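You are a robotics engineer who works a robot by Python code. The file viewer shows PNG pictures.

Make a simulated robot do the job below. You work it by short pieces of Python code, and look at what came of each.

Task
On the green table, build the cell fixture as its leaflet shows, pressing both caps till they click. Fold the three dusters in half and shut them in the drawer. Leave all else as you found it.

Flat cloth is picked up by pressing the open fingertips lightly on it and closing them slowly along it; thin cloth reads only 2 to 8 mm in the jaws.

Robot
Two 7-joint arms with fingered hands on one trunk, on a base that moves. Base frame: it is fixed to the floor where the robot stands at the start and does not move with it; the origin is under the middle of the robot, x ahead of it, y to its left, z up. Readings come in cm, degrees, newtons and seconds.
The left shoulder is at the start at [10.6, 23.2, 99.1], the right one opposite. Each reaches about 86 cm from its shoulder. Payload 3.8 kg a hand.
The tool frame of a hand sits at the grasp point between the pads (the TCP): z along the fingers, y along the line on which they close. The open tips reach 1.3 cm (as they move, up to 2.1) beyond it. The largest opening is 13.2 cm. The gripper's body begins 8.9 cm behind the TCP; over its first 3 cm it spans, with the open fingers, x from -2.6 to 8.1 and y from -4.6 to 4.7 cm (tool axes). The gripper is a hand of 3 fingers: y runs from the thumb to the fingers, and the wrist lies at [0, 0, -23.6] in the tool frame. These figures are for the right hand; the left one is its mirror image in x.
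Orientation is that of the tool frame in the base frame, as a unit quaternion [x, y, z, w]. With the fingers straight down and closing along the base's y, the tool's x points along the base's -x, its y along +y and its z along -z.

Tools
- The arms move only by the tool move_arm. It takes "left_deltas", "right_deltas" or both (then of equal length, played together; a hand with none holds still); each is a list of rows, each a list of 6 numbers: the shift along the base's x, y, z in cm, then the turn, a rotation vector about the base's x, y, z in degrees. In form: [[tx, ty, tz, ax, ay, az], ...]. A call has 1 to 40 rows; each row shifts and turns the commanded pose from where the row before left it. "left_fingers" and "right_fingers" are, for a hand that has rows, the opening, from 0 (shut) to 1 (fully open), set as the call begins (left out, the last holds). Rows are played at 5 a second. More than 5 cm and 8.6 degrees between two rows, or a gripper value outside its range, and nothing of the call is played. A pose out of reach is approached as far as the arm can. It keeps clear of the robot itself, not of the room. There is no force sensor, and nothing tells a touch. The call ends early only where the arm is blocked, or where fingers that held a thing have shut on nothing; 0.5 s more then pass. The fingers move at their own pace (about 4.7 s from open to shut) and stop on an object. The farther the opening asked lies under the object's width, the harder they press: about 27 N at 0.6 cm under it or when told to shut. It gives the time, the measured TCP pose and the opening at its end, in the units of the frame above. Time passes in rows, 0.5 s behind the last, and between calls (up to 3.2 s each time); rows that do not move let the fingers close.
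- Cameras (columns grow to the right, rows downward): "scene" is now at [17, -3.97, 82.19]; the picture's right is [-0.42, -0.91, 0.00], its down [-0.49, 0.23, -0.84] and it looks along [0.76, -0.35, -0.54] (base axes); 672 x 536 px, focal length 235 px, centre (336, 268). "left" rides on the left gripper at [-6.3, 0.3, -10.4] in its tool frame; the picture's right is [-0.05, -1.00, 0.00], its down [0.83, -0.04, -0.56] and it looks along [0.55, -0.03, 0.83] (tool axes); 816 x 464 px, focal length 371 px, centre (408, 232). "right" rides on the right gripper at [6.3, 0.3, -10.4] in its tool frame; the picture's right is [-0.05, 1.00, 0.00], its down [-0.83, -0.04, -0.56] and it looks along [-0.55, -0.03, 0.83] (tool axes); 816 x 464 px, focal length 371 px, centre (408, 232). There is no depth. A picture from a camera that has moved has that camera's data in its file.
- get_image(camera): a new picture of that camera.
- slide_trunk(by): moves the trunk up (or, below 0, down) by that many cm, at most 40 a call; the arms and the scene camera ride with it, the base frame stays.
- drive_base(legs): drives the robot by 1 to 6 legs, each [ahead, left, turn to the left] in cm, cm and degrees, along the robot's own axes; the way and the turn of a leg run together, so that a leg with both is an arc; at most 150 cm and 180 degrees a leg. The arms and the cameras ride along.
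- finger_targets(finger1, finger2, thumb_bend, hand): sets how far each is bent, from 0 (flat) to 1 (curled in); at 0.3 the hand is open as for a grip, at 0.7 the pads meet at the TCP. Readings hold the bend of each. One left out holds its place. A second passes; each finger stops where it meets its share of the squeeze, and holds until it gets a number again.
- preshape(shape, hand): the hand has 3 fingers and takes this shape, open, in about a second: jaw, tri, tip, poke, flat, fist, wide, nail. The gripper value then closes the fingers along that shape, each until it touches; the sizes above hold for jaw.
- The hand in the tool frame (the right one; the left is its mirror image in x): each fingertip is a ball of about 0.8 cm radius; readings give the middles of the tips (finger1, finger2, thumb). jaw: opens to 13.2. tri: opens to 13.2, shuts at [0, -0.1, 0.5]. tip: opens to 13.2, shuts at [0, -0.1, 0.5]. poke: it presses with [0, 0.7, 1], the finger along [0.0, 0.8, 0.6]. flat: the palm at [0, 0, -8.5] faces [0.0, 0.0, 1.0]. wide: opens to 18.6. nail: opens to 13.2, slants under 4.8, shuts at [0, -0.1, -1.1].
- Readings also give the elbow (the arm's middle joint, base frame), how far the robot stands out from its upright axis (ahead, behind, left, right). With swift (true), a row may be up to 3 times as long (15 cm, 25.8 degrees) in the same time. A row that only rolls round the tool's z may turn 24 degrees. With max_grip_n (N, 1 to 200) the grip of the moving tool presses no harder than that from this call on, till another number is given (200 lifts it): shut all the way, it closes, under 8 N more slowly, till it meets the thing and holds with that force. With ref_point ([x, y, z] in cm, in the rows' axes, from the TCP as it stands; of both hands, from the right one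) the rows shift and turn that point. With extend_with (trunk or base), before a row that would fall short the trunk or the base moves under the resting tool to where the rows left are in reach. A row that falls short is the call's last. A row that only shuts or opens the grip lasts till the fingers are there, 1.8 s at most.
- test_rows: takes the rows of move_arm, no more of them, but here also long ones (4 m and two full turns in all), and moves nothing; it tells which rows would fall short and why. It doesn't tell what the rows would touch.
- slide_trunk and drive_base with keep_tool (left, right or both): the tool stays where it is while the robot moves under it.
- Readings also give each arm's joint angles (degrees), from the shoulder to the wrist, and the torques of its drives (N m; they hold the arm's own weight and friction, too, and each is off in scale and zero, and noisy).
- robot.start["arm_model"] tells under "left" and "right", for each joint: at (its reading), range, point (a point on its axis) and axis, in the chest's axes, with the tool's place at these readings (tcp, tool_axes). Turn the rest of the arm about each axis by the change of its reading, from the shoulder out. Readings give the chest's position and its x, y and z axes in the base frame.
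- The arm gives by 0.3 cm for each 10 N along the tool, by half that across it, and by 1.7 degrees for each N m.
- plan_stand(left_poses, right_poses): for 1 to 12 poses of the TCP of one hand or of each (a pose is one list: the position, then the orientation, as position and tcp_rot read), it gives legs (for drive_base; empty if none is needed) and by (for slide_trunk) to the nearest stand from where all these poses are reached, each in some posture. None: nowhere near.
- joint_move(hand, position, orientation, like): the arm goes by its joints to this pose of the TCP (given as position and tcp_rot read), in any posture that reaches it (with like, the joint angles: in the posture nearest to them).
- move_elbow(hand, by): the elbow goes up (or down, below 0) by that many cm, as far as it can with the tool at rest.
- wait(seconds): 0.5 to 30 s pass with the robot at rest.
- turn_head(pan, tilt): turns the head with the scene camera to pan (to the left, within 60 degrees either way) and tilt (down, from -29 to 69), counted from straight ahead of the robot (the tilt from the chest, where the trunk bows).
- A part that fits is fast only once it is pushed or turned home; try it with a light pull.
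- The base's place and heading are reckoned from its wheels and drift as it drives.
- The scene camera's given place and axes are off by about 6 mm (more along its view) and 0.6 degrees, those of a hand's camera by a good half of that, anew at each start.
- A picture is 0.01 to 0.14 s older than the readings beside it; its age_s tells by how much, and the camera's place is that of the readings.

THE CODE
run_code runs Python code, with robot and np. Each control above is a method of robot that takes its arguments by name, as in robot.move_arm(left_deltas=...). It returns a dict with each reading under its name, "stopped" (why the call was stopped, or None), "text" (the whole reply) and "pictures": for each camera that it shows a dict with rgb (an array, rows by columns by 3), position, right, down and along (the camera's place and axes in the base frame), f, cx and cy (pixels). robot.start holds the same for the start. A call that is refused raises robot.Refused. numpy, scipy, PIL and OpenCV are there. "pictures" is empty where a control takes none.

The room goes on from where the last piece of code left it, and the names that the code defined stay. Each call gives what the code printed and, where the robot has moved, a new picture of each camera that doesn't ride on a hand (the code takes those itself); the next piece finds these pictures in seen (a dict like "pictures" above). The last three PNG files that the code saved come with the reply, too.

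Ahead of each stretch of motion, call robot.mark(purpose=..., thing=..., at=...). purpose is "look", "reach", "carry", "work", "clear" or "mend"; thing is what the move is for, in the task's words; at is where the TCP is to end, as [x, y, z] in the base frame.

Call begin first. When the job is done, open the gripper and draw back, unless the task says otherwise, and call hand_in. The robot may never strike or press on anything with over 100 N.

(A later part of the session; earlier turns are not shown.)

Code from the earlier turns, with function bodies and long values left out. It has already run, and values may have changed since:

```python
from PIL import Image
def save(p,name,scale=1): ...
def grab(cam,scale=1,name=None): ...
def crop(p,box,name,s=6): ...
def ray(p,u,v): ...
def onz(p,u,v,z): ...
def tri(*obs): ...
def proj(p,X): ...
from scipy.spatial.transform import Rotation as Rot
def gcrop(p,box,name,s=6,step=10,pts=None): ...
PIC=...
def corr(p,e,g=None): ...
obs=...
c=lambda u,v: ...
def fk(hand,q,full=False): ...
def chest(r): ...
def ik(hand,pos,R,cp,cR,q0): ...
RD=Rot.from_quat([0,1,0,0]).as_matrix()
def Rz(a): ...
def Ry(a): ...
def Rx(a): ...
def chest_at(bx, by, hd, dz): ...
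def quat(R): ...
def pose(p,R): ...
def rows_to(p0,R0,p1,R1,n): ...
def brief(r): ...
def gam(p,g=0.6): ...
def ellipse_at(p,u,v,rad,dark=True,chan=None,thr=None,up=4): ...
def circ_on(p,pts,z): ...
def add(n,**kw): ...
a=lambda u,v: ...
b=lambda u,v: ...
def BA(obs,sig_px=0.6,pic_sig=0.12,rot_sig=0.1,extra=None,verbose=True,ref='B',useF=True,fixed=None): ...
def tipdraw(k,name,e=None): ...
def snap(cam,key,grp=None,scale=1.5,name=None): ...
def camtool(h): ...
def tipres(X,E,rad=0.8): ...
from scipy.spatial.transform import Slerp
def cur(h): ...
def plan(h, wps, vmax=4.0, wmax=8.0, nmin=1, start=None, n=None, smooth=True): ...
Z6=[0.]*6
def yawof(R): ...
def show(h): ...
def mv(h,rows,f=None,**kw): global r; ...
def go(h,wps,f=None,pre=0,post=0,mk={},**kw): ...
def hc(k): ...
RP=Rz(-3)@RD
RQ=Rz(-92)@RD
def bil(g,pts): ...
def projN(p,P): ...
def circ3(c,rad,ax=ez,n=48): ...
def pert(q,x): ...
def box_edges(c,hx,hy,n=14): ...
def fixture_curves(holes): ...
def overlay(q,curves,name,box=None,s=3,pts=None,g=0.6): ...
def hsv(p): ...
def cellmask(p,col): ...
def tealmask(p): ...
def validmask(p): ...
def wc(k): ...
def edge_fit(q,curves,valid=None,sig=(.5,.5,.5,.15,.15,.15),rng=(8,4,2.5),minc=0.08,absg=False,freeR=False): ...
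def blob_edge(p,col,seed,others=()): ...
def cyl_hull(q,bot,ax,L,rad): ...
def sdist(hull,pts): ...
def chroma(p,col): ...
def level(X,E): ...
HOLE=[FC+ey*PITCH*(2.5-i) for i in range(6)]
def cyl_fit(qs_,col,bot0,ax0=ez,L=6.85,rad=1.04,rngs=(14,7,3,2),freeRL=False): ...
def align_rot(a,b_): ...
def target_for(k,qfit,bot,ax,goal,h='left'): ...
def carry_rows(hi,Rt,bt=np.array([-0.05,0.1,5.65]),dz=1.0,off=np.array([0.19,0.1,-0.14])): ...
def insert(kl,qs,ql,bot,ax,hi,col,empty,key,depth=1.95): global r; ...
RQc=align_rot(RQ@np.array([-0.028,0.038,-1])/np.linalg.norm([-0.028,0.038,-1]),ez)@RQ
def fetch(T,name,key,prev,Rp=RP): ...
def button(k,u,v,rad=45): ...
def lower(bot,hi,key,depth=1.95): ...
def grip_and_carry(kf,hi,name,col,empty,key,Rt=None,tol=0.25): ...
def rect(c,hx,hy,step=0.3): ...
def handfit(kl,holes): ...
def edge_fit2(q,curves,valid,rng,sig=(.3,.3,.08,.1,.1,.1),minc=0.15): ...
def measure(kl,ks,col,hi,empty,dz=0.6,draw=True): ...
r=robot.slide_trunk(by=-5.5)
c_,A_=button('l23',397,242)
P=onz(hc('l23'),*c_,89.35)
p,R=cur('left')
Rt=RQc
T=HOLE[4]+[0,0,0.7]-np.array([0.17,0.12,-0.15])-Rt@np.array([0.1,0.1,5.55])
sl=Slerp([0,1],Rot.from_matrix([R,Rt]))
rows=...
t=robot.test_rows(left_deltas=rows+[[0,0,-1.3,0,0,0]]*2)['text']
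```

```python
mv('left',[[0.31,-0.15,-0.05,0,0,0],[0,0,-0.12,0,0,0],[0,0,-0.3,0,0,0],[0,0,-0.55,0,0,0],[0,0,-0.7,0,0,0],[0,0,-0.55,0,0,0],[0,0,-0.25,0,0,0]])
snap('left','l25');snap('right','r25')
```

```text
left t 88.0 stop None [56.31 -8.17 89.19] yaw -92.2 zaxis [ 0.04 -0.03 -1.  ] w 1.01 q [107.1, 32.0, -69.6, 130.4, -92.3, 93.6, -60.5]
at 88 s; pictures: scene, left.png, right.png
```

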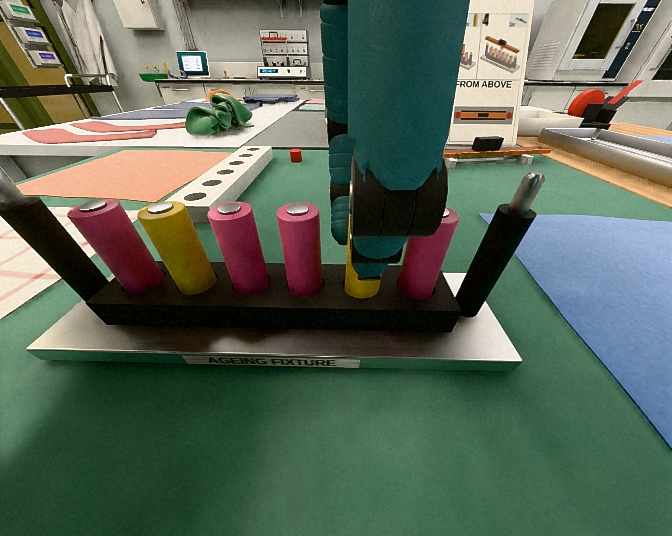

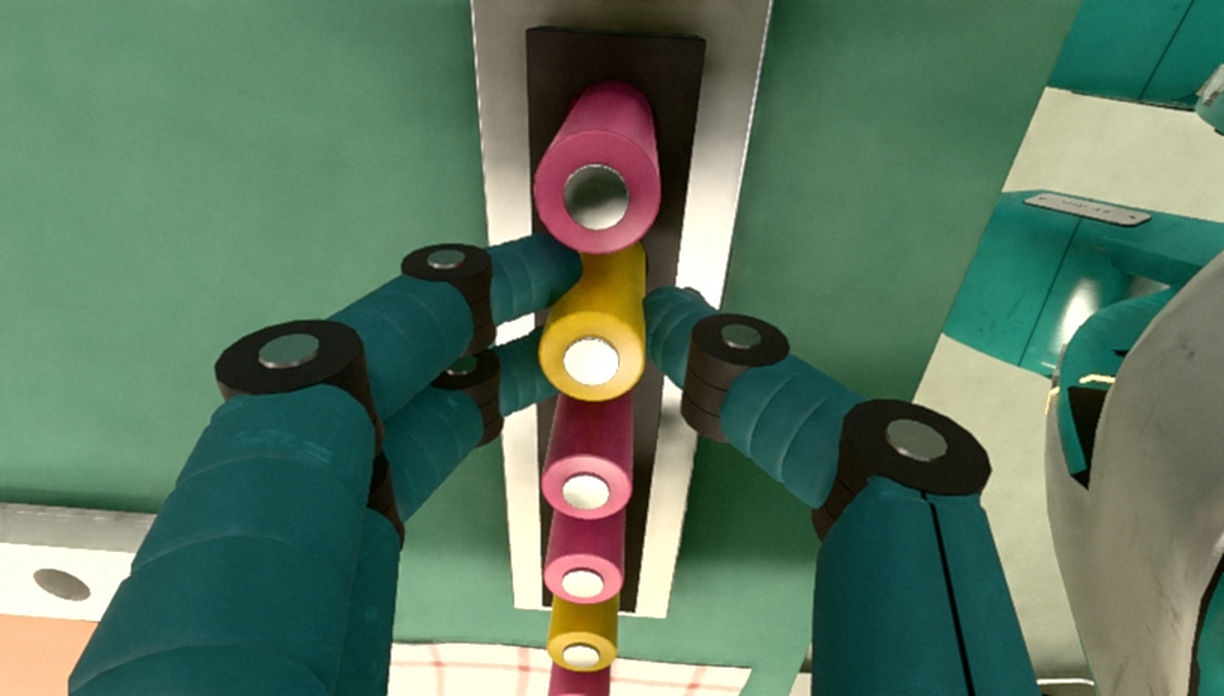

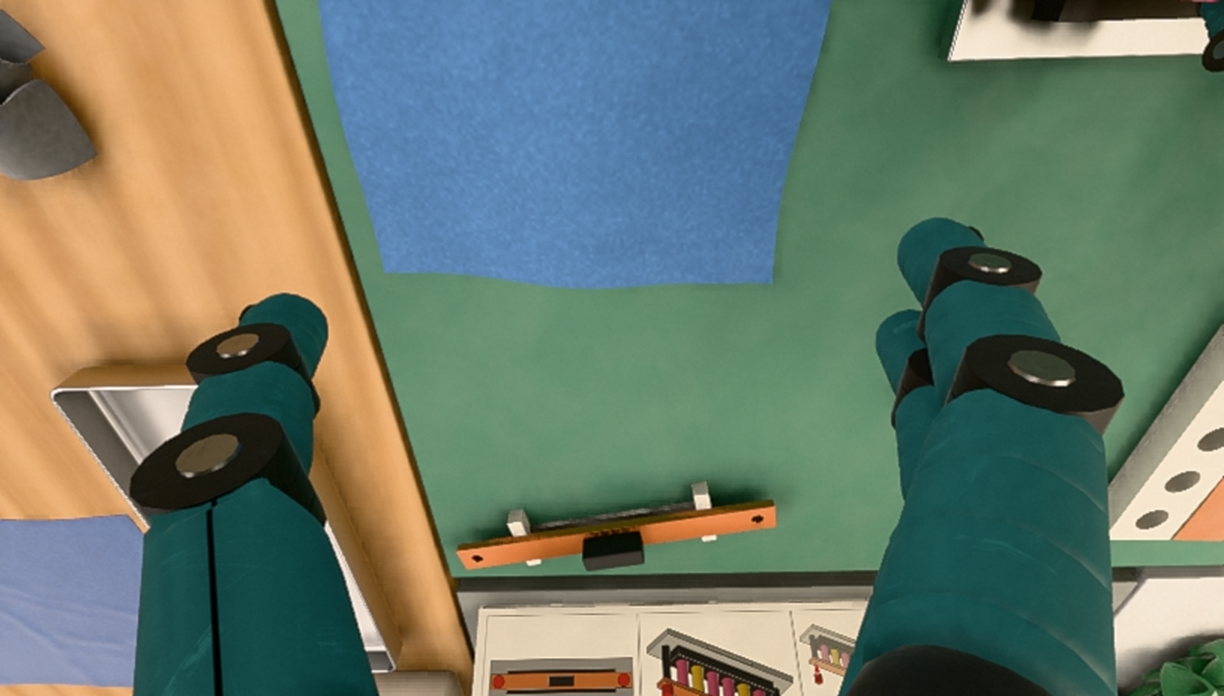

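```python
pL,RL=cur('left');pR,RR=cur('right')
for T,Rt in (((95.3,0.7,83.7),Rz(-3)@RD),((95.3,0.7,83.7),Rz(-45)@RD),((95.3,0.7,83.7),Rz(-92)@RD),((95.3,0.7,83.7),Ry(-5)@Rz(-3)@RD)):
    print(robot.test_rows(left_deltas=rows_to(pL,RL,pL+[0,0,6],RL,1)+rows_to(pL+[0,0,6],RL,np.array(T)+[0,0,6],Rt,3)+[[0,0,-3,0,0,0]]*2)['text'])
RB=Rz(-81.7)@RD
print(robot.test_rows(right_deltas=rows_to(pR,RR,(95.3,-36.1,91),RB,4)+[[0,0,-3,0,0,0]]*2+[[0,0,10,0,0,0]]+rows_to((95.3,-36.1,95),RB,(56.7,-3,96),RQ,4)+[[0,0,-4,0,0,0]])['text'])
add('cap2',l23=a(893,247));add('cap1',l23=a(1119,565));add('btn6',l23=a(590,374))
q=hc('l23');print(onz(q,*a(893,247),83.95),onz(q,*a(1119,565),83.95))
cb,ca,cL,cr,TT,e_=cyl_fit([q],'red',np.array([95.35,0.75,82.2]),L=1.75,rad=0.92,rngs=(7,4,3,2),freeRL=True);print(cb,ca,cL,cr,e_)
overlay(q,[cyl_hull(q,cb,ca,cL,cr)],'c1.png',(520,100,660,220),6,TT[0])
```

```text
every row is in reach
left fingertips at the last pose, as now bent (base frame): [[96.6, 2.0, 83.0], [94.2, 2.0, 83.1], [95.2, -0.9, 83.2]]
every row is in reach
left fingertips at the last pose, as now bent (base frame): [[97.1, 0.8, 83.0], [95.3, 2.4, 83.1], [94.2, -0.4, 83.2]]
every row is in reach
left fingertips at the last pose, as now bent (base frame): [[96.6, -0.5, 83.0], [96.6, 1.9, 83.1], [93.7, 0.8, 83.2]]
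every row is in reach
left fingertips at the last pose, as now bent (base frame): [[96.6, 2.0, 83.1], [94.2, 2.0, 83.0], [95.3, -0.9, 83.2]]
right hand would fall short: row 11, 12 (row 11: the arm would meet the other arm; short by 9.5 cm and 2.0 degrees; the last pose is in reach with the trunk moved by -20.0 cm; with extend_with the robot looks for a place from which the rows are in reach)
right fingertips at the last pose, as now bent (base frame): [[64.1, -2.0, 91.5], [64.0, -4.4, 91.5], [49.2, -2.7, 91.6]]
[95.46  0.61 83.95] [ 81.55 -12.46  83.95]
[95.43  0.73 82.45] [0.03 0.06 1.  ] 1.7707260538971425 1.0741784956875404 0.20865219402941107
at 88 s; pictures: scene, c1.png
```

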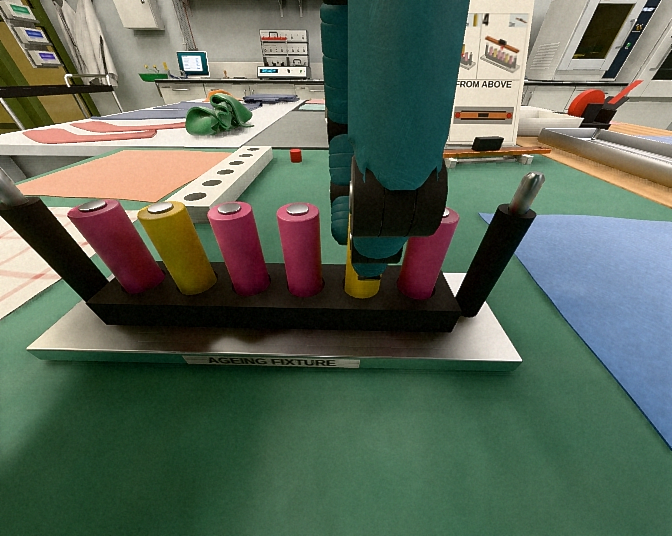

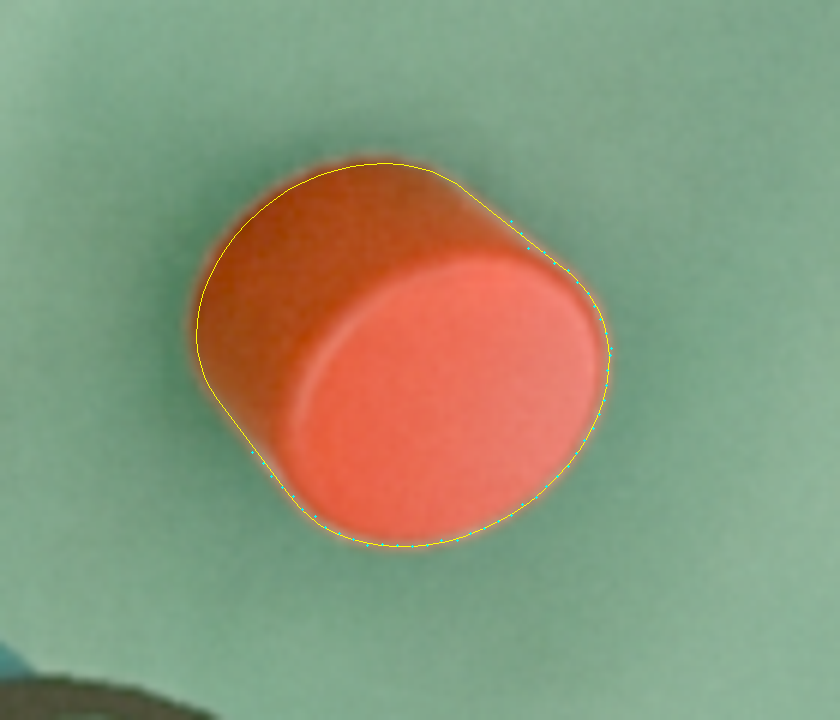

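```python
def mv2(L,Rr,fl=None,fr=None,**kw):
    global r
    n=max(len(L),len(Rr));L=L+[Z6]*(n-len(L));Rr=Rr+[Z6]*(n-len(Rr))
    t=robot.test_rows(left_deltas=L,right_deltas=Rr)['text']
    assert t.startswith('every'),t
    if fl is not None: kw['left_fingers']=float(fl)
    if fr is not None: kw['right_fingers']=float(fr)
    r=robot.move_arm(left_deltas=L,right_deltas=Rr,**kw);show('left');show('right');return r
p,R=cur('left')
robot.mark(purpose="clear", thing="second yellow cell", at=list(map(float,p+[0,0,4])))
mv('left',[Z6]*2,f=0.3)
robot.mark(purpose="reach", thing="top bar of the cell fixture", at=[95.3,-36.1,85.3])
L=plan('left',[(p+[0.2,0,3.5],R),(p+[5,1,6],R),((91,0,92),RQ),((95.3,0.65,88.5),RQ)],vmax=3.4)
Rr=plan('right',[((90,-36,96),Rz(-72)@RD),((95.3,-36.1,90.5),RB)],vmax=3.4,n=len(L))
mv2(L,Rr,fr=0.33)
snap('left','l26');snap('right','r26');snap('scene','s26',scale=0)
```

```text
left t 89.6 stop None [56.31 -8.16 89.06] yaw -92.2 zaxis [ 0.04 -0.03 -1.  ] w 3.86 q [107.0, 32.0, -69.8, 130.5, -92.5, 93.6, -60.5]
left t 93.1 stop None [95.29  0.64 88.52] yaw -92.3 zaxis [ 0. -0. -1.] w 3.86 q [111.0, 23.3, -69.2, 31.4, -94.5, 91.3, -150.1]
right t 93.1 stop None [ 95.25 -36.12  90.49] yaw -81.7 zaxis [-0. -0. -1.] w 4.37 q [103.1, 47.9, -61.7, 42.0, 82.5, -95.9, 7.1]
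at 93 s; pictures: scene, left.png, right.png
```

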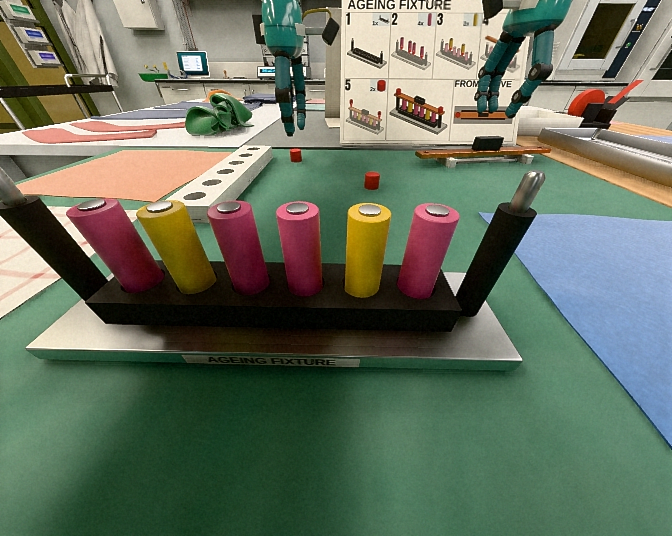

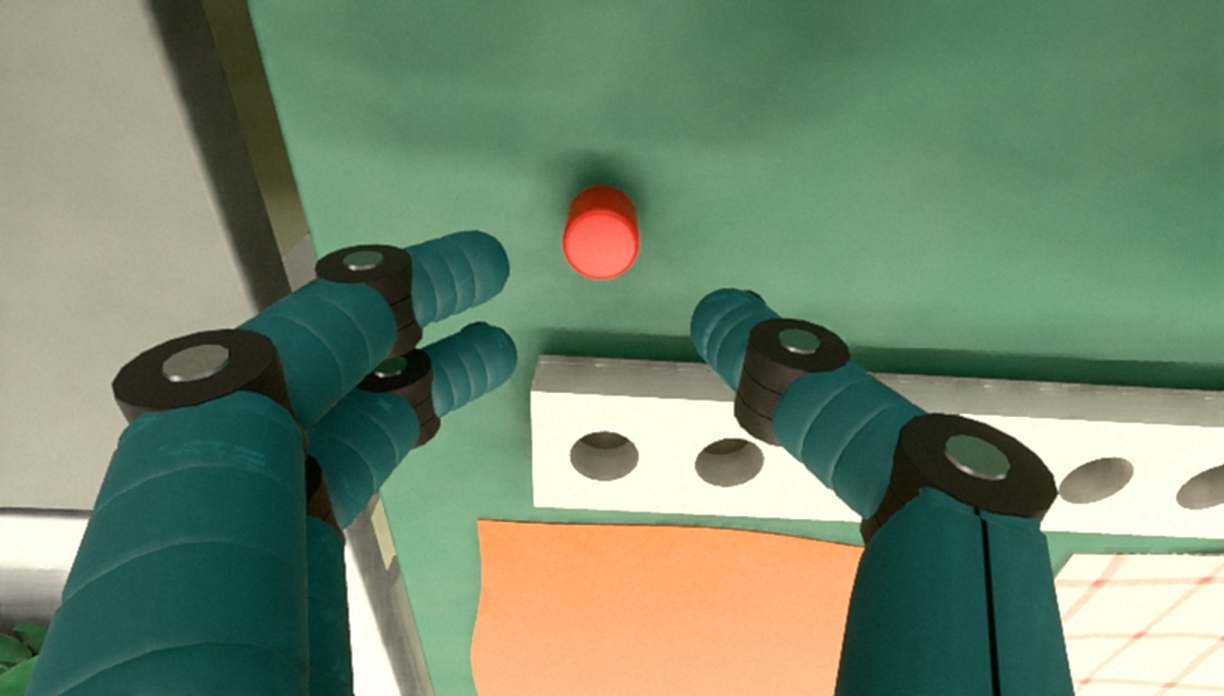

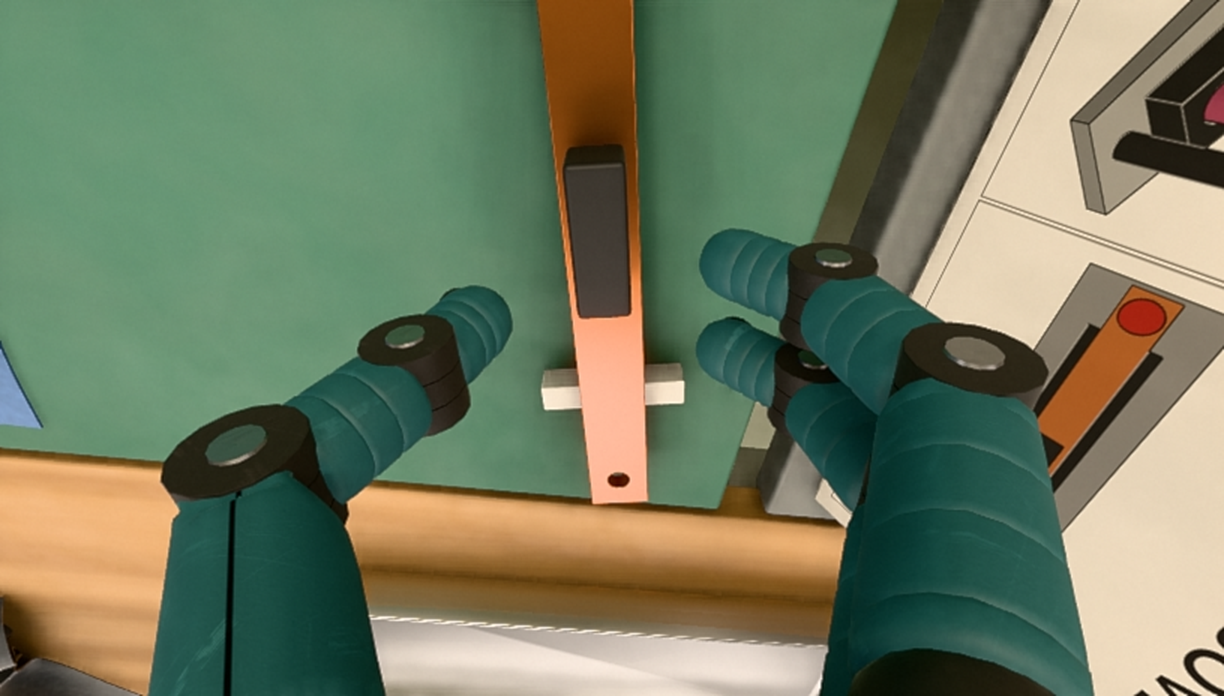

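```python
gcrop(gam(PIC['r26'],0.7),(340,0,470,345),'c1.png',3.6)
gcrop(gam(PIC['r25'],0.7),(295,315,525,390),'c2.png',6)
gcrop(gam(PIC['s26'],0.7),(405,120,560,175),'c3.png',8)
q=hc('l26')
cb,ca,cL,cr,TT,e_=cyl_fit([q],'red',np.array([95.35,0.65,82.2]),L=1.85,rad=1.08,rngs=(7,4,3,2));print(cb,ca,cL,cr,e_)
print(onz(q,*a(601,243),84.0),tri((q,*a(601,243)),(hc('l23'),*a(893,247))))
```

```text
[95.32  0.63 82.03] [ 0.   -0.03  1.  ] 1.8499570497473035 1.0799457219055422 0.20950467383394983
[95.31  0.47 84.  ] (array([95.35,  0.54, 83.78]), array([0.04, 0.04]))
at 93 s; pictures: c1.png, c2.png, c3.png
```

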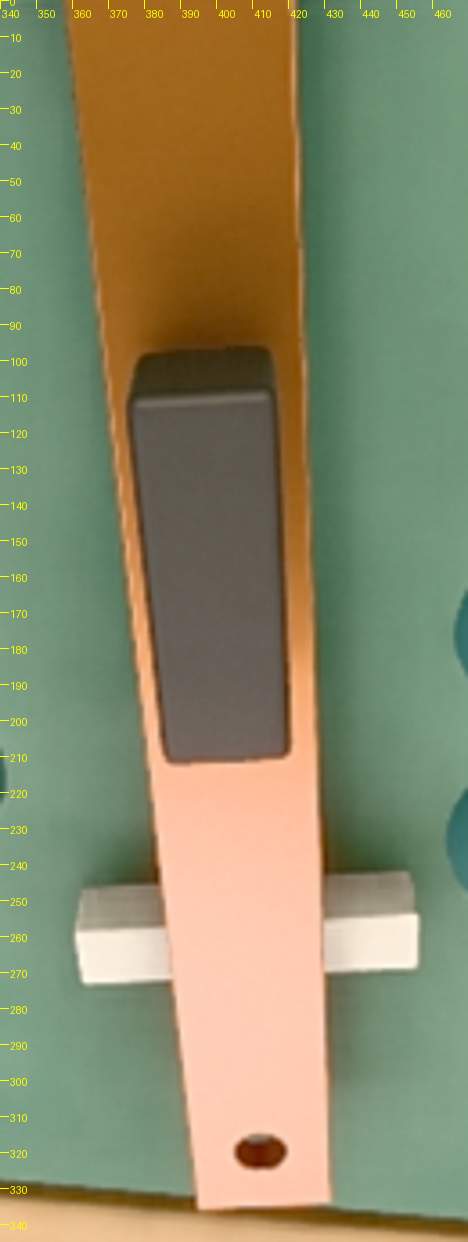

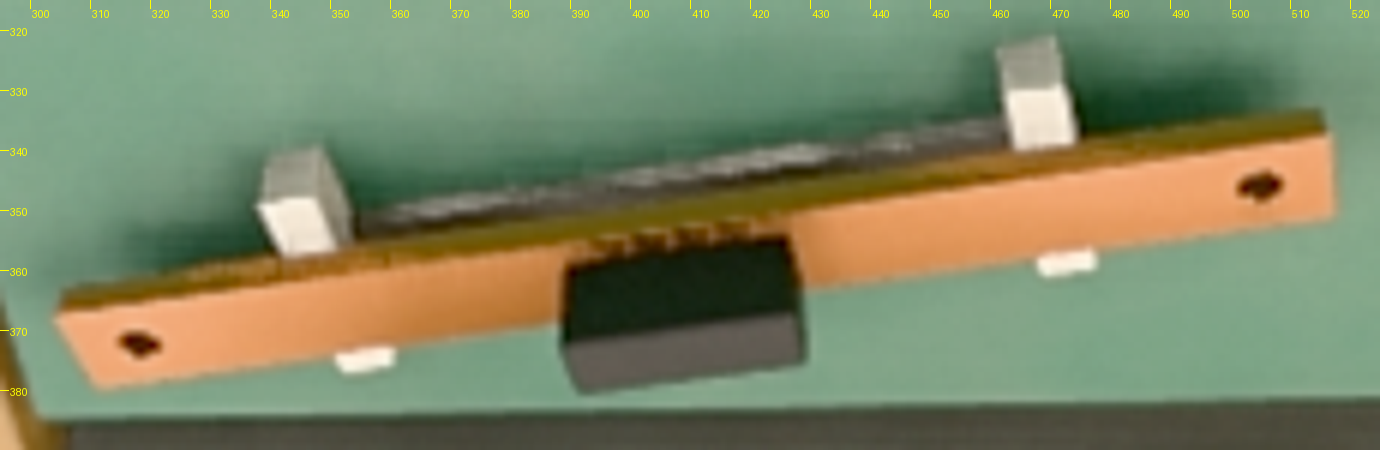

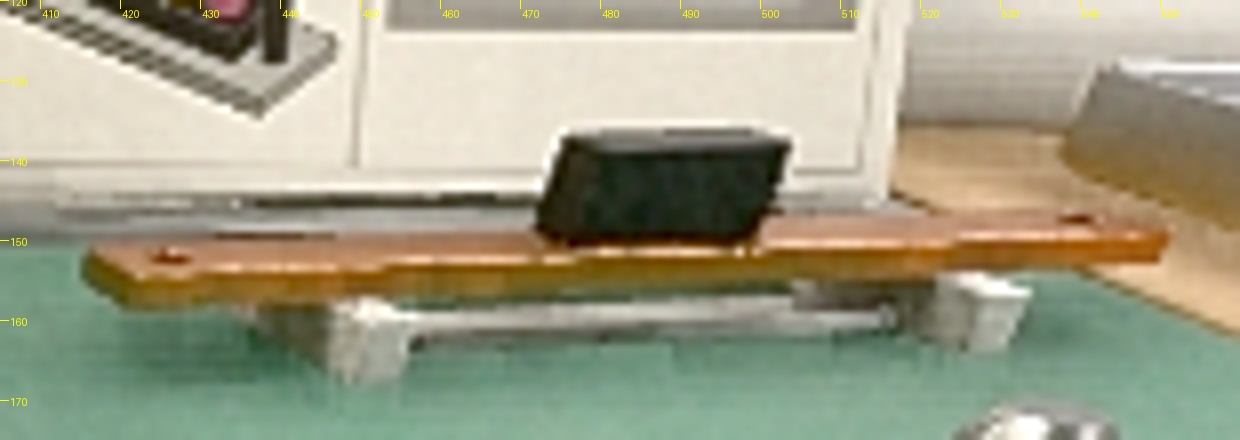

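```python
f25=lambda x,y:(295+x/6,315+y/6);f26=lambda x,y:(340+x/3.6,y/3.6);g26=lambda x,y:(405+x/8,120+y/8)
add('bNR',r25=f25(55,314),r26=f26(198,1210),s26=g26(1172,232));add('bFR',r25=f25(97,391),r26=f26(331,1203))
add('bNL',r25=f25(1331,134),s26=g26(126,281),r2=(315+851/4.5,270+115/4.5));add('bFL',r25=f25(1336,215),s26=g26(86,250),r2=(315+857/4.5,270+174/4.5))
add('bhR',r25=f25(139,344),r26=f26(261,1151),s26=g26(1078,219));add('bhL',r25=f25(1260,186),s26=g26(170,258))
add('hNL',r26=f26(131,402),r25=f25(802,313));add('hFL',r26=f26(275,392),r25=f25(807,362));add('hNR',r26=f26(166,765),r25=f25(560,345));add('hFR',r26=f26(291,757),r25=f25(580,394))
add('b4',r25=a(772,285),r26=a(43,429),s26=(479,213));add('b3',r25=a(384,272));add('plBR',r25=a(948,60));add('plFL',s26=(26,349.5));add('plFR',s26=(522,362));add('cap2',l26=a(601,243),s26=(295.5,150.5));add('cap1',s26=(372,174))
del obs['btn6']['l23']
def level2(X,E):
    out=level(X,E)
    for grp,s in ((['bNR','bFR','bNL','bFL','bhL','bhR'],.03),(['hNL','hFL','hNR','hFR'],.03)):
        z=np.array([X[n][2] for n in grp]);out+=list((z-z.mean())/s)
    return out
E2,G2,D2,X2,C2=BA(obs,extra=level2,verbose=False)
print(E2,D2,G2['r26'],G2['l26'])
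for n in ['bNR','bFR','bNL','bFL','bhL','bhR','hNL','hFL','hNR','hFR','cap1','cap2','h1','h6','pinL','pinR','postR','b4','b3']: print(n,X2[n],{k:(proj(C2[k],X2[n])-uv).round(1).tolist() for k,uv in obs[n].items() if np.abs(proj(C2[k],X2[n])-uv).max()>0.8})
hcen=np.mean([X2[n] for n in ('hNL','hFL','hNR','hFR')],0);d=X2['bhL']-X2['bhR']
offR=C2['r26']['position']-corr(PIC['r26'],E2['right'])['position'];offL=C2['l26']['position']-corr(PIC['l26'],E2['left'])['position']
print(hcen,np.degrees(np.arctan2(-d[0],d[1])),np.linalg.norm(d),offR,hcen-offR,'cap',X2['cap2']-offL)
```

```text
{'scene': array([ 0.18,  0.12, -1.02, -0.38,  0.63, -0.12, -0.  ]), 'left': array([ 0.21, -0.19,  0.23,  0.1 , -0.17,  0.19, -0.  ]), 'right': array([ 0.19,  0.35, -0.55,  1.66, -0.14, -0.36, -0.  ])} {'A': array([ 0.16,  0.29, -0.01]), 'armoff': {'left': array([ 0.52, -0.09, -0.33]), 'right': array([ 0.85, -0.01,  1.5 ]), 'scene': array([0., 0., 0.])}} [ 0.13  2.11  4.19  3.3  -1.66 -0.02] [-0.01 -0.   -0.    0.    0.    0.  ]
bNR [ 96.03 -50.47  83.59] {'r25': [-0.9, -1.0], 'r26': [1.3, -4.5], 's26': [1.1, 0.5]}
bFR [ 99.08 -50.27  83.56] {'r25': [-1.7, 0.8], 'r26': [-0.1, -1.4]}
bNL [ 92.17 -23.1   83.53] {'r25': [0.2, 1.5], 's26': [0.8, -0.4]}
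bFL [ 94.63 -22.77  83.54] {'r25': [0.2, 1.6]}
bhL [ 93.67 -24.46  83.54] {'r3': [0.9, 0.0], 's2': [1.7, -0.1], 'r25': [-0.1, 1.6]}
bhR [ 97.36 -48.88  83.57] {'r2': [-0.1, -0.9], 'r25': [-1.0, 0.1], 'r26': [0.8, -0.9]}
hNL [ 93.77 -32.03  85.52] {'r26': [0.3, 1.2], 'r25': [16.5, -4.2]}
hFL [ 96.02 -31.67  85.5 ] {'r26': [0.0, 1.1], 'r25': [18.7, -0.5]}
hNR [ 94.68 -38.38  85.51] {'r26': [0.3, 1.3], 'r25': [5.3, -3.2]}
hFR [ 96.9  -37.99  85.49] {'r26': [-0.1, 1.1], 'r25': [6.5, -0.1]}
cap1 [ 81.84 -12.56  83.4 ] {'r1': [1.3, 2.0]}
cap2 [95.83  0.51 83.32] {}
h1 [57.28  5.45 85.04] {'l6': [0.4, 1.1]}
h6 [ 56.62 -11.6   85.05] {}
pinL [57.51  9.14 91.77] {}
pinR [ 56.61 -15.3   91.84] {'r1': [-0.2, -2.2], 'l3': [1.2, 0.4]}
postR [ 56.54 -15.29  90.14] {'r1': [-0.4, -1.5]}
b4 [ 72.82 -24.76  81.66] {'l2': [1.4, -2.7], 'l3': [1.5, -2.6], 'r3': [-0.9, -0.8], 'r25': [-1.0, -1.2], 'r26': [-10.5, -354.3], 's26': [-1.8, 0.5]}
b3 [ 70.61 -50.42  81.59] {'r1': [-1.0, -0.1]}
[ 95.34 -35.02  85.51] 8.597580882749021 24.699610756869408 [0.98 2.1  5.69] [ 94.36 -37.11  79.82] cap [95.31  0.61 83.65]
at 93 s; pictures: none, as the robot has not moved
```

```python
del obs['b4']['r26'];add('b3',r26=a(43,429))
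E2,G2,D2,X2,C2=BA(obs,extra=level2,verbose=False)
print(E2,D2,G2['r26'],G2['l26'])
for n in ['bNR','bFR','bNL','bFL','bhL','bhR','hNL','hFL','hNR','hFR','cap1','cap2','h1','h6','pinL','pinR','postR','b4','b3']: print(n,X2[n],{k:(proj(C2[k],X2[n])-uv).round(1).tolist() for k,uv in obs[n].items() if np.abs(proj(C2[k],X2[n])-uv).max()>0.8})
hcen=np.mean([X2[n] for n in ('hNL','hFL','hNR','hFR')],0);d=X2['bhL']-X2['bhR']
offR=C2['r26']['position']-corr(PIC['r26'],E2['right'])['position'];offL=C2['l26']['position']-corr(PIC['l26'],E2['left'])['position']
print(hcen,np.degrees(np.arctan2(-d[0],d[1])),np.linalg.norm(d),offR,hcen-offR,'cap',X2['cap2']-offL)
```

```text
{'scene': array([ 0.1 ,  0.34, -1.31,  0.11,  0.47, -0.01, -0.  ]), 'left': array([ 0.26, -0.14,  0.23,  0.27, -0.35,  0.21,  0.  ]), 'right': array([ 0.03, -0.09, -0.48, -0.29,  0.51,  0.13, -0.  ])} {'A': array([0.37, 0.23, 0.04]), 'armoff': {'left': array([ 0.22,  0.01, -0.14]), 'right': array([-0.08,  0.14,  0.23]), 'scene': array([0., 0., 0.])}} [ 0.    0.09  0.    0.05 -0.03  0.05] [ 0.03  0.08  0.03 -0.02 -0.01 -0.  ]
bNR [ 95.86 -49.84  83.87] {}
bFR [ 98.45 -49.45  83.87] {}
bNL [ 91.76 -22.64  83.88] {}
bFL [ 94.29 -22.3   83.87] {}
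bhL [ 93.28 -23.98  83.87] {'s2': [1.0, -0.0]}
bhR [ 96.92 -48.16  83.87] {'s2': [-1.1, -0.7]}
hNL [ 93.9  -33.69  85.99] {'r25': [-0.9, -0.0]}
hFL [ 95.53 -33.44  85.98] {}
hNR [ 94.61 -38.52  85.98] {}
hFR [ 96.28 -38.24  85.98] {}
cap1 [ 81.63 -12.31  83.72] {}
cap2 [95.56  0.65 83.71] {}
h1 [57.03  5.56 85.23] {'l6': [0.3, 1.1]}
h6 [ 56.35 -11.4   85.24] {}
pinL [57.23  9.24 91.94] {}
pinR [ 56.28 -15.1   91.96] {'l3': [1.2, 0.5]}
postR [ 56.19 -15.07  90.28] {}
b4 [ 72.3  -24.32  82.15] {'r25': [0.2, -1.1]}
b3 [ 69.99 -49.26  81.96] {}
[ 95.08 -35.97  85.98] 8.571011211365175 24.457554790306478 [-0.07  0.24  0.23] [ 95.15 -36.21  85.75] cap [95.31  0.56 83.82]
at 93 s; pictures: none, as the robot has not moved
```

```python
RB=Rz(-81.45)@RD
L=plan('left',[((95.12,0.56,83.7),RQ)],vmax=1.6);Rr=plan('right',[((95.13,-36.21,85.3),RB)],vmax=1.6,n=len(L))
mv2(L,Rr)
snap('left','l27');snap('right','r27')
```

```text
left t 94.4 stop None [95.13  0.52 83.67] yaw -91.8 zaxis [-0.  0. -1.] w 3.86 q [107.5, 21.1, -70.3, 29.4, -95.4, 87.4, -150.5]
right t 94.4 stop None [ 95.16 -36.2   85.26] yaw -81.5 zaxis [ 0.01 -0.   -1.  ] w 4.37 q [98.8, 47.7, -63.9, 43.8, 83.3, -90.0, 8.0]
at 94 s; pictures: scene, left.png, right.png
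```

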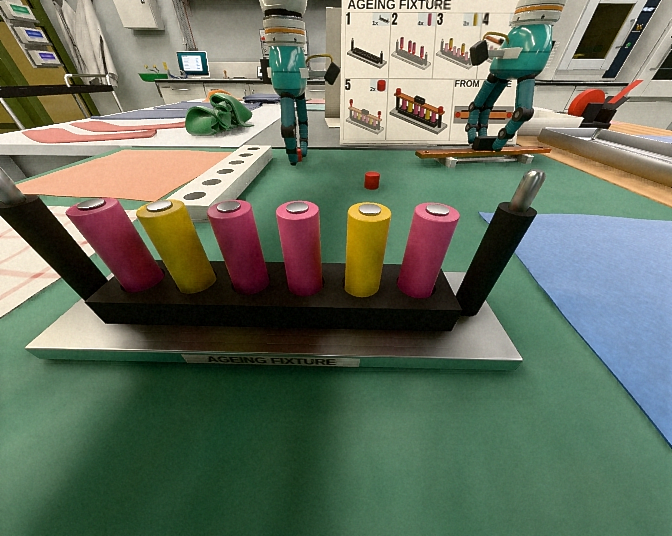

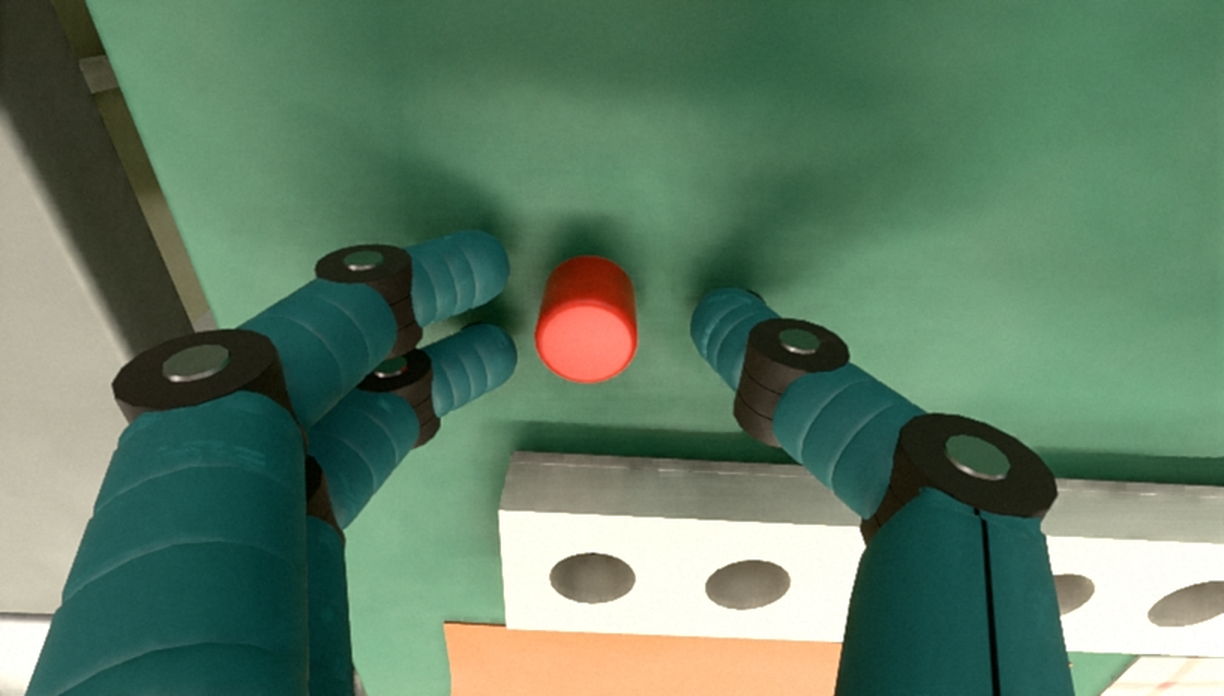

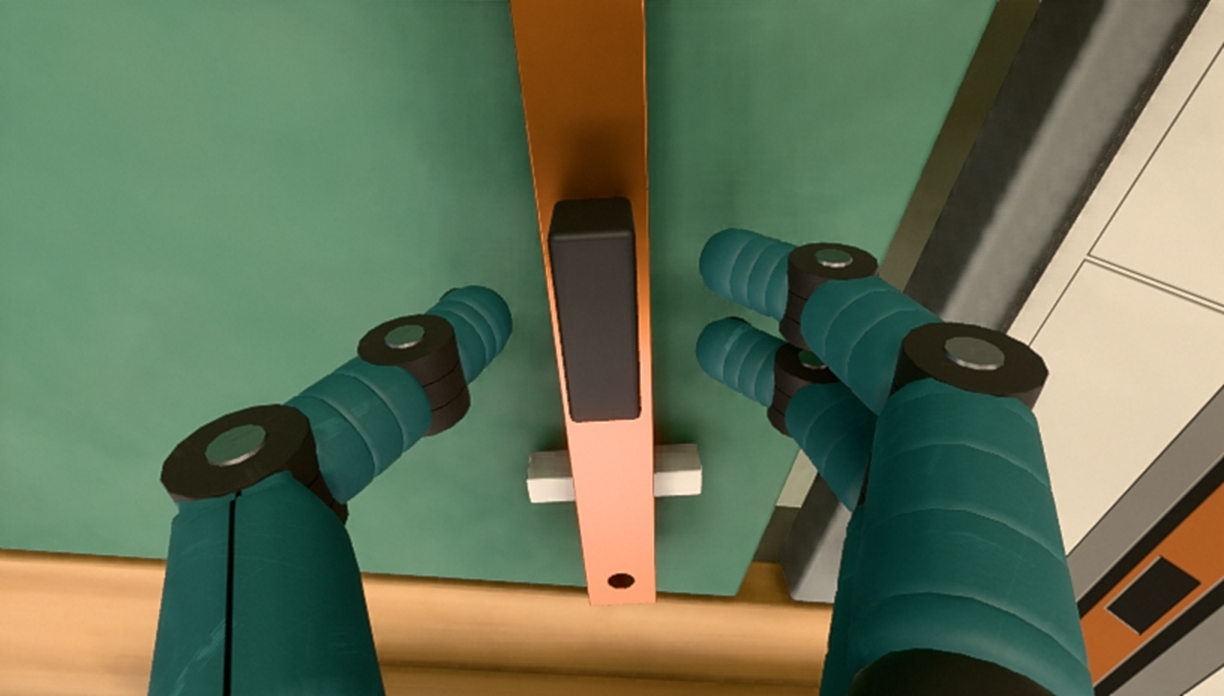

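```python
mv2([Z6]*3,[Z6]*3,fl=0,fr=0,max_grip_n=16);print(r['left_fingertips'],r['right_fingertips'])
assert r['left_grip_width']>0.8 and r['right_grip_width']>1.0
robot.mark(purpose="carry", thing="top bar of the cell fixture", at=[56.7,-3,92.6])
pL,_=cur('left');pR,_=cur('right')
Rr=plan('right',[(pR+[0,0,2.2],RB),(pR+[-3,2,5],RB),((79,-22,92),Rz(-86)@RD)],vmax=2.8)
L=plan('left',[(pL+[0,0,2.2],RQ),(pL+[-3,2,6],RQ),((81,12,91),RQ)],vmax=2.8,n=len(Rr))
mv2(L,Rr)
snap('left','l28');snap('right','r28')
```

```text
left t 96.6 stop None [95.16  0.5  83.73] yaw -91.8 zaxis [ 0.  0. -1.] w 1.25 q [107.5, 21.1, -70.3, 29.5, -95.4, 87.4, -150.4]
right t 96.6 stop None [ 95.12 -36.23  85.22] yaw -81.5 zaxis [ 0. -0. -1.] w 1.52 q [98.7, 47.8, -63.9, 43.9, 83.3, -90.0, 8.0]
[[-1.19, 1.54, 0.54], [1.26, 1.57, 0.56], [0.0, -1.39, 0.4]] [[1.2, 1.3, 0.56], [-1.14, 1.31, 0.56], [0.05, -1.74, 0.26]]
left t 99.2 stop None [81.01 12.05 91.01] yaw -91.8 zaxis [ 0.  0. -1.] w 1.25 q [99.0, 62.2, -64.0, 97.8, -88.4, 94.5, -123.4]
right t 99.2 stop None [ 79.05 -22.07  92.15] yaw -86.1 zaxis [-0. -0. -1.] w 1.52 q [98.2, 58.4, -59.5, 100.3, 90.8, -98.7, 59.1]
at 99 s; pictures: scene, left.png, right.png
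```

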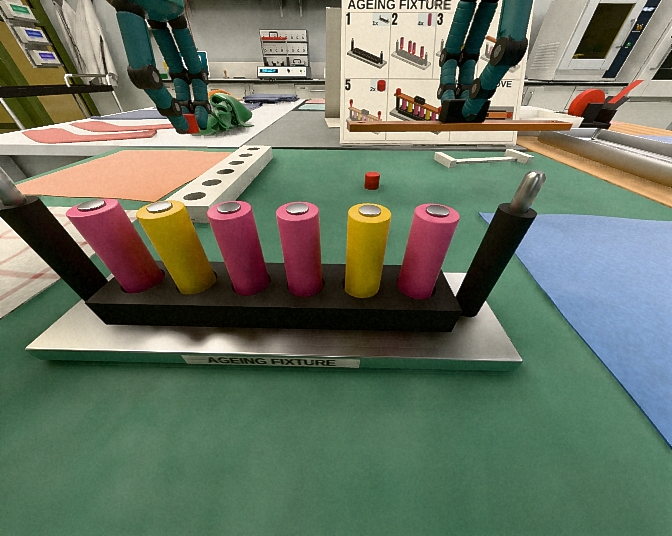

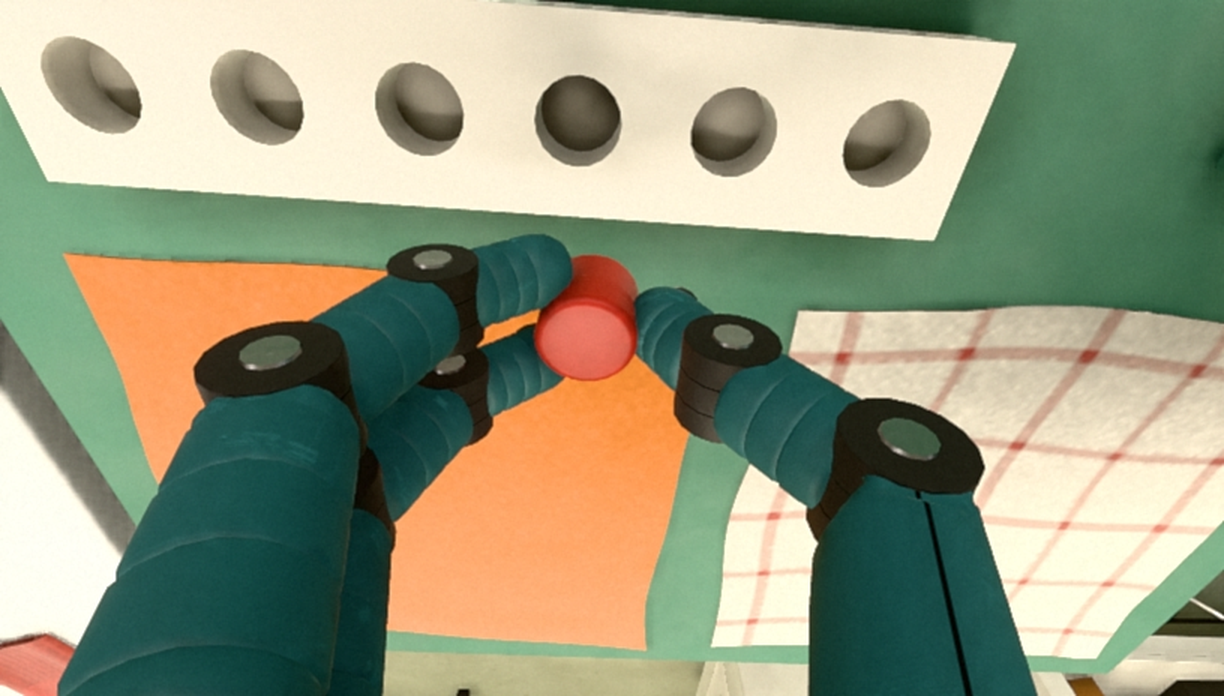

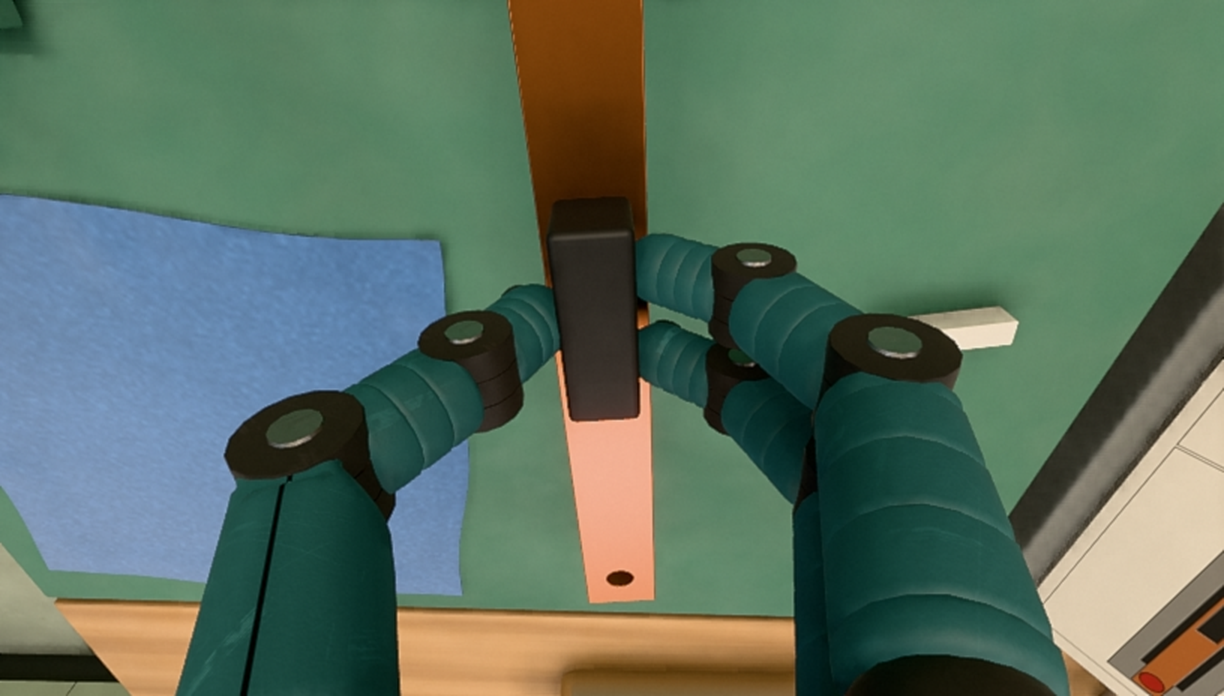

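```python
r=robot.slide_trunk(by=5.5);show('left');show('right');print(r['chest position'])
RBF=Rz(-92.2)@RD
rows=plan('right',[((60,-5.5,97.3),RBF),((56.9,-3.1,94.8),RBF)],vmax=3.2)
t=robot.test_rows(right_deltas=rows+[[0,0,-1.3,0,0,0]]*2)['text'];print(t)
assert t.startswith('every')
mv('right',rows);snap('right','r29');snap('scene','s29',scale=2)
```

```text
left t 100.4 stop None [81.03 12.04 96.31] yaw -91.8 zaxis [-0.  0. -1.] w 1.25 q [87.5, 54.2, -61.4, 88.6, -91.9, 96.1, -128.7]
right t 100.4 stop None [ 79.17 -22.02  97.38] yaw -86.2 zaxis [ 0. -0. -1.] w 1.52 q [80.9, 46.8, -47.1, 91.6, 80.1, -107.0, 52.8]
[28.37, -5.96, 116.68]
every row is in reach
right fingertips at the last pose, as now bent (base frame): [[58.1, -1.9, 91.9], [58.0, -4.3, 91.9], [55.1, -3.0, 92.1]]
right t 103.0 stop None [56.78 -3.01 95.  ] yaw -91.8 zaxis [-0.01  0.01 -1.  ] w 1.48 q [94.1, 27.4, -67.2, 120.2, 88.0, -96.2, 112.4]
at 103 s; pictures: scene, right.png, scene.png
```

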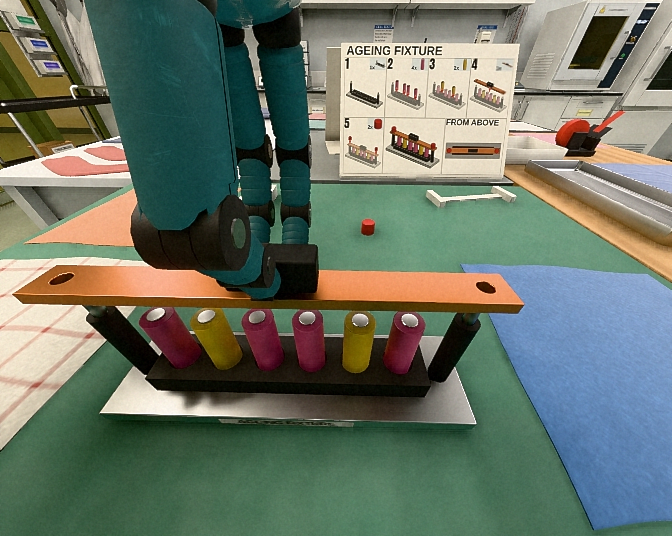

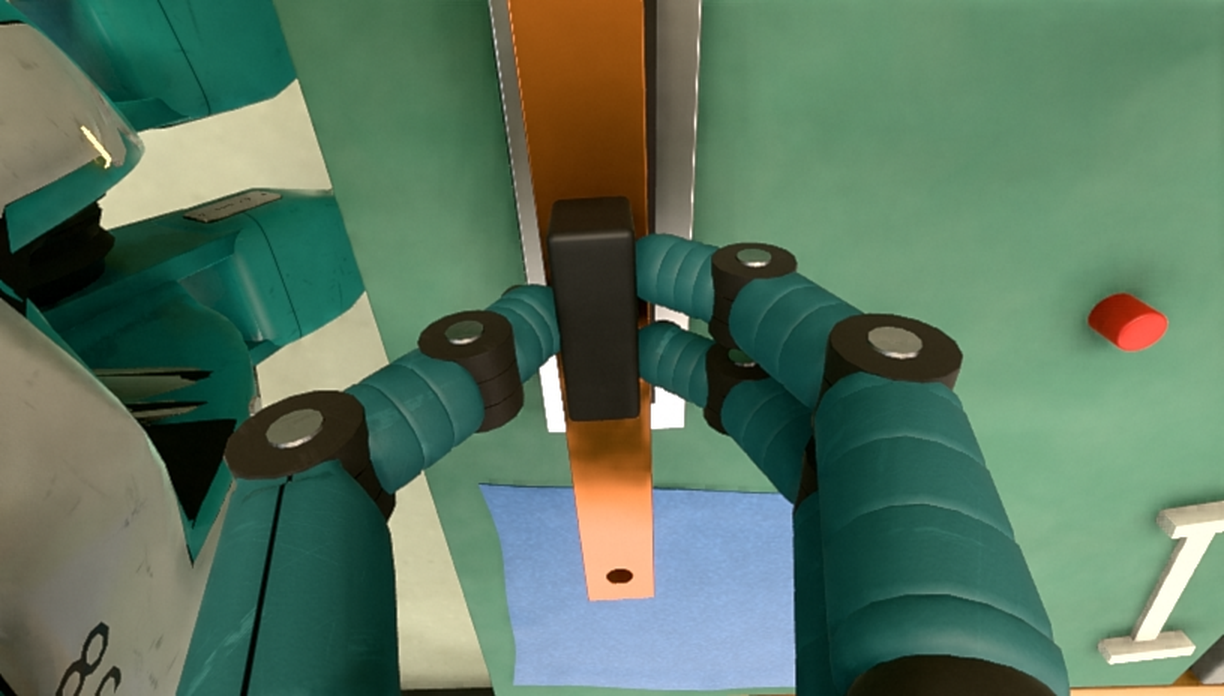

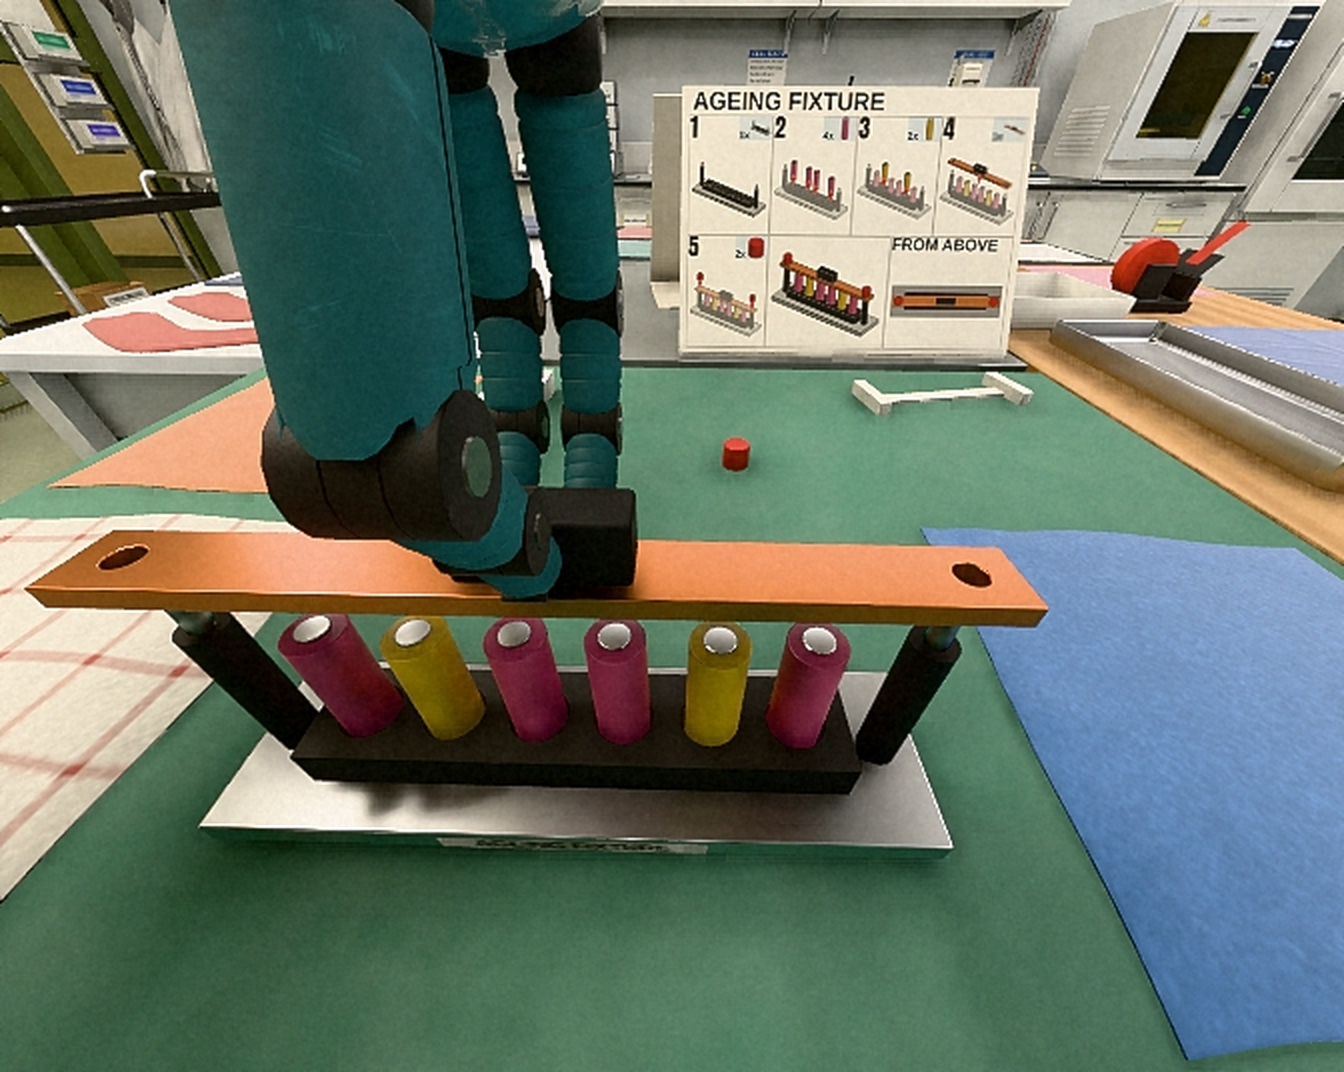

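```python
gcrop(gam(PIC['s29'],0.7),(0,250,130,340),'c1.png',9)
gcrop(gam(PIC['s29'],0.7),(430,255,540,345),'c2.png',9)
im1=Image.fromarray(gam(PIC['s8'],0.7)['rgb']).crop((60,280,130,340)).resize((630,540),Image.BICUBIC)
im2=Image.fromarray(gam(PIC['s8'],0.7)['rgb']).crop((440,285,510,345)).resize((630,540),Image.BICUBIC)
im3=Image.fromarray(gam(PIC['r29'],0.7)['rgb']).crop((380,360,450,420)).resize((630,540),Image.BICUBIC)
im4=Image.fromarray(gam(PIC['s15'],0.7)['rgb']).crop((60,280,130,340)).resize((630,540),Image.BICUBIC)
W_=Image.new('RGB',(1260,1080));W_.paste(im1,(0,0));W_.paste(im2,(630,0));W_.paste(im3,(630,540));W_.paste(im4,(0,540));W_.save('c3.png')
```

```text
at 103 s; pictures: c1.png, c2.png, c3.png
```

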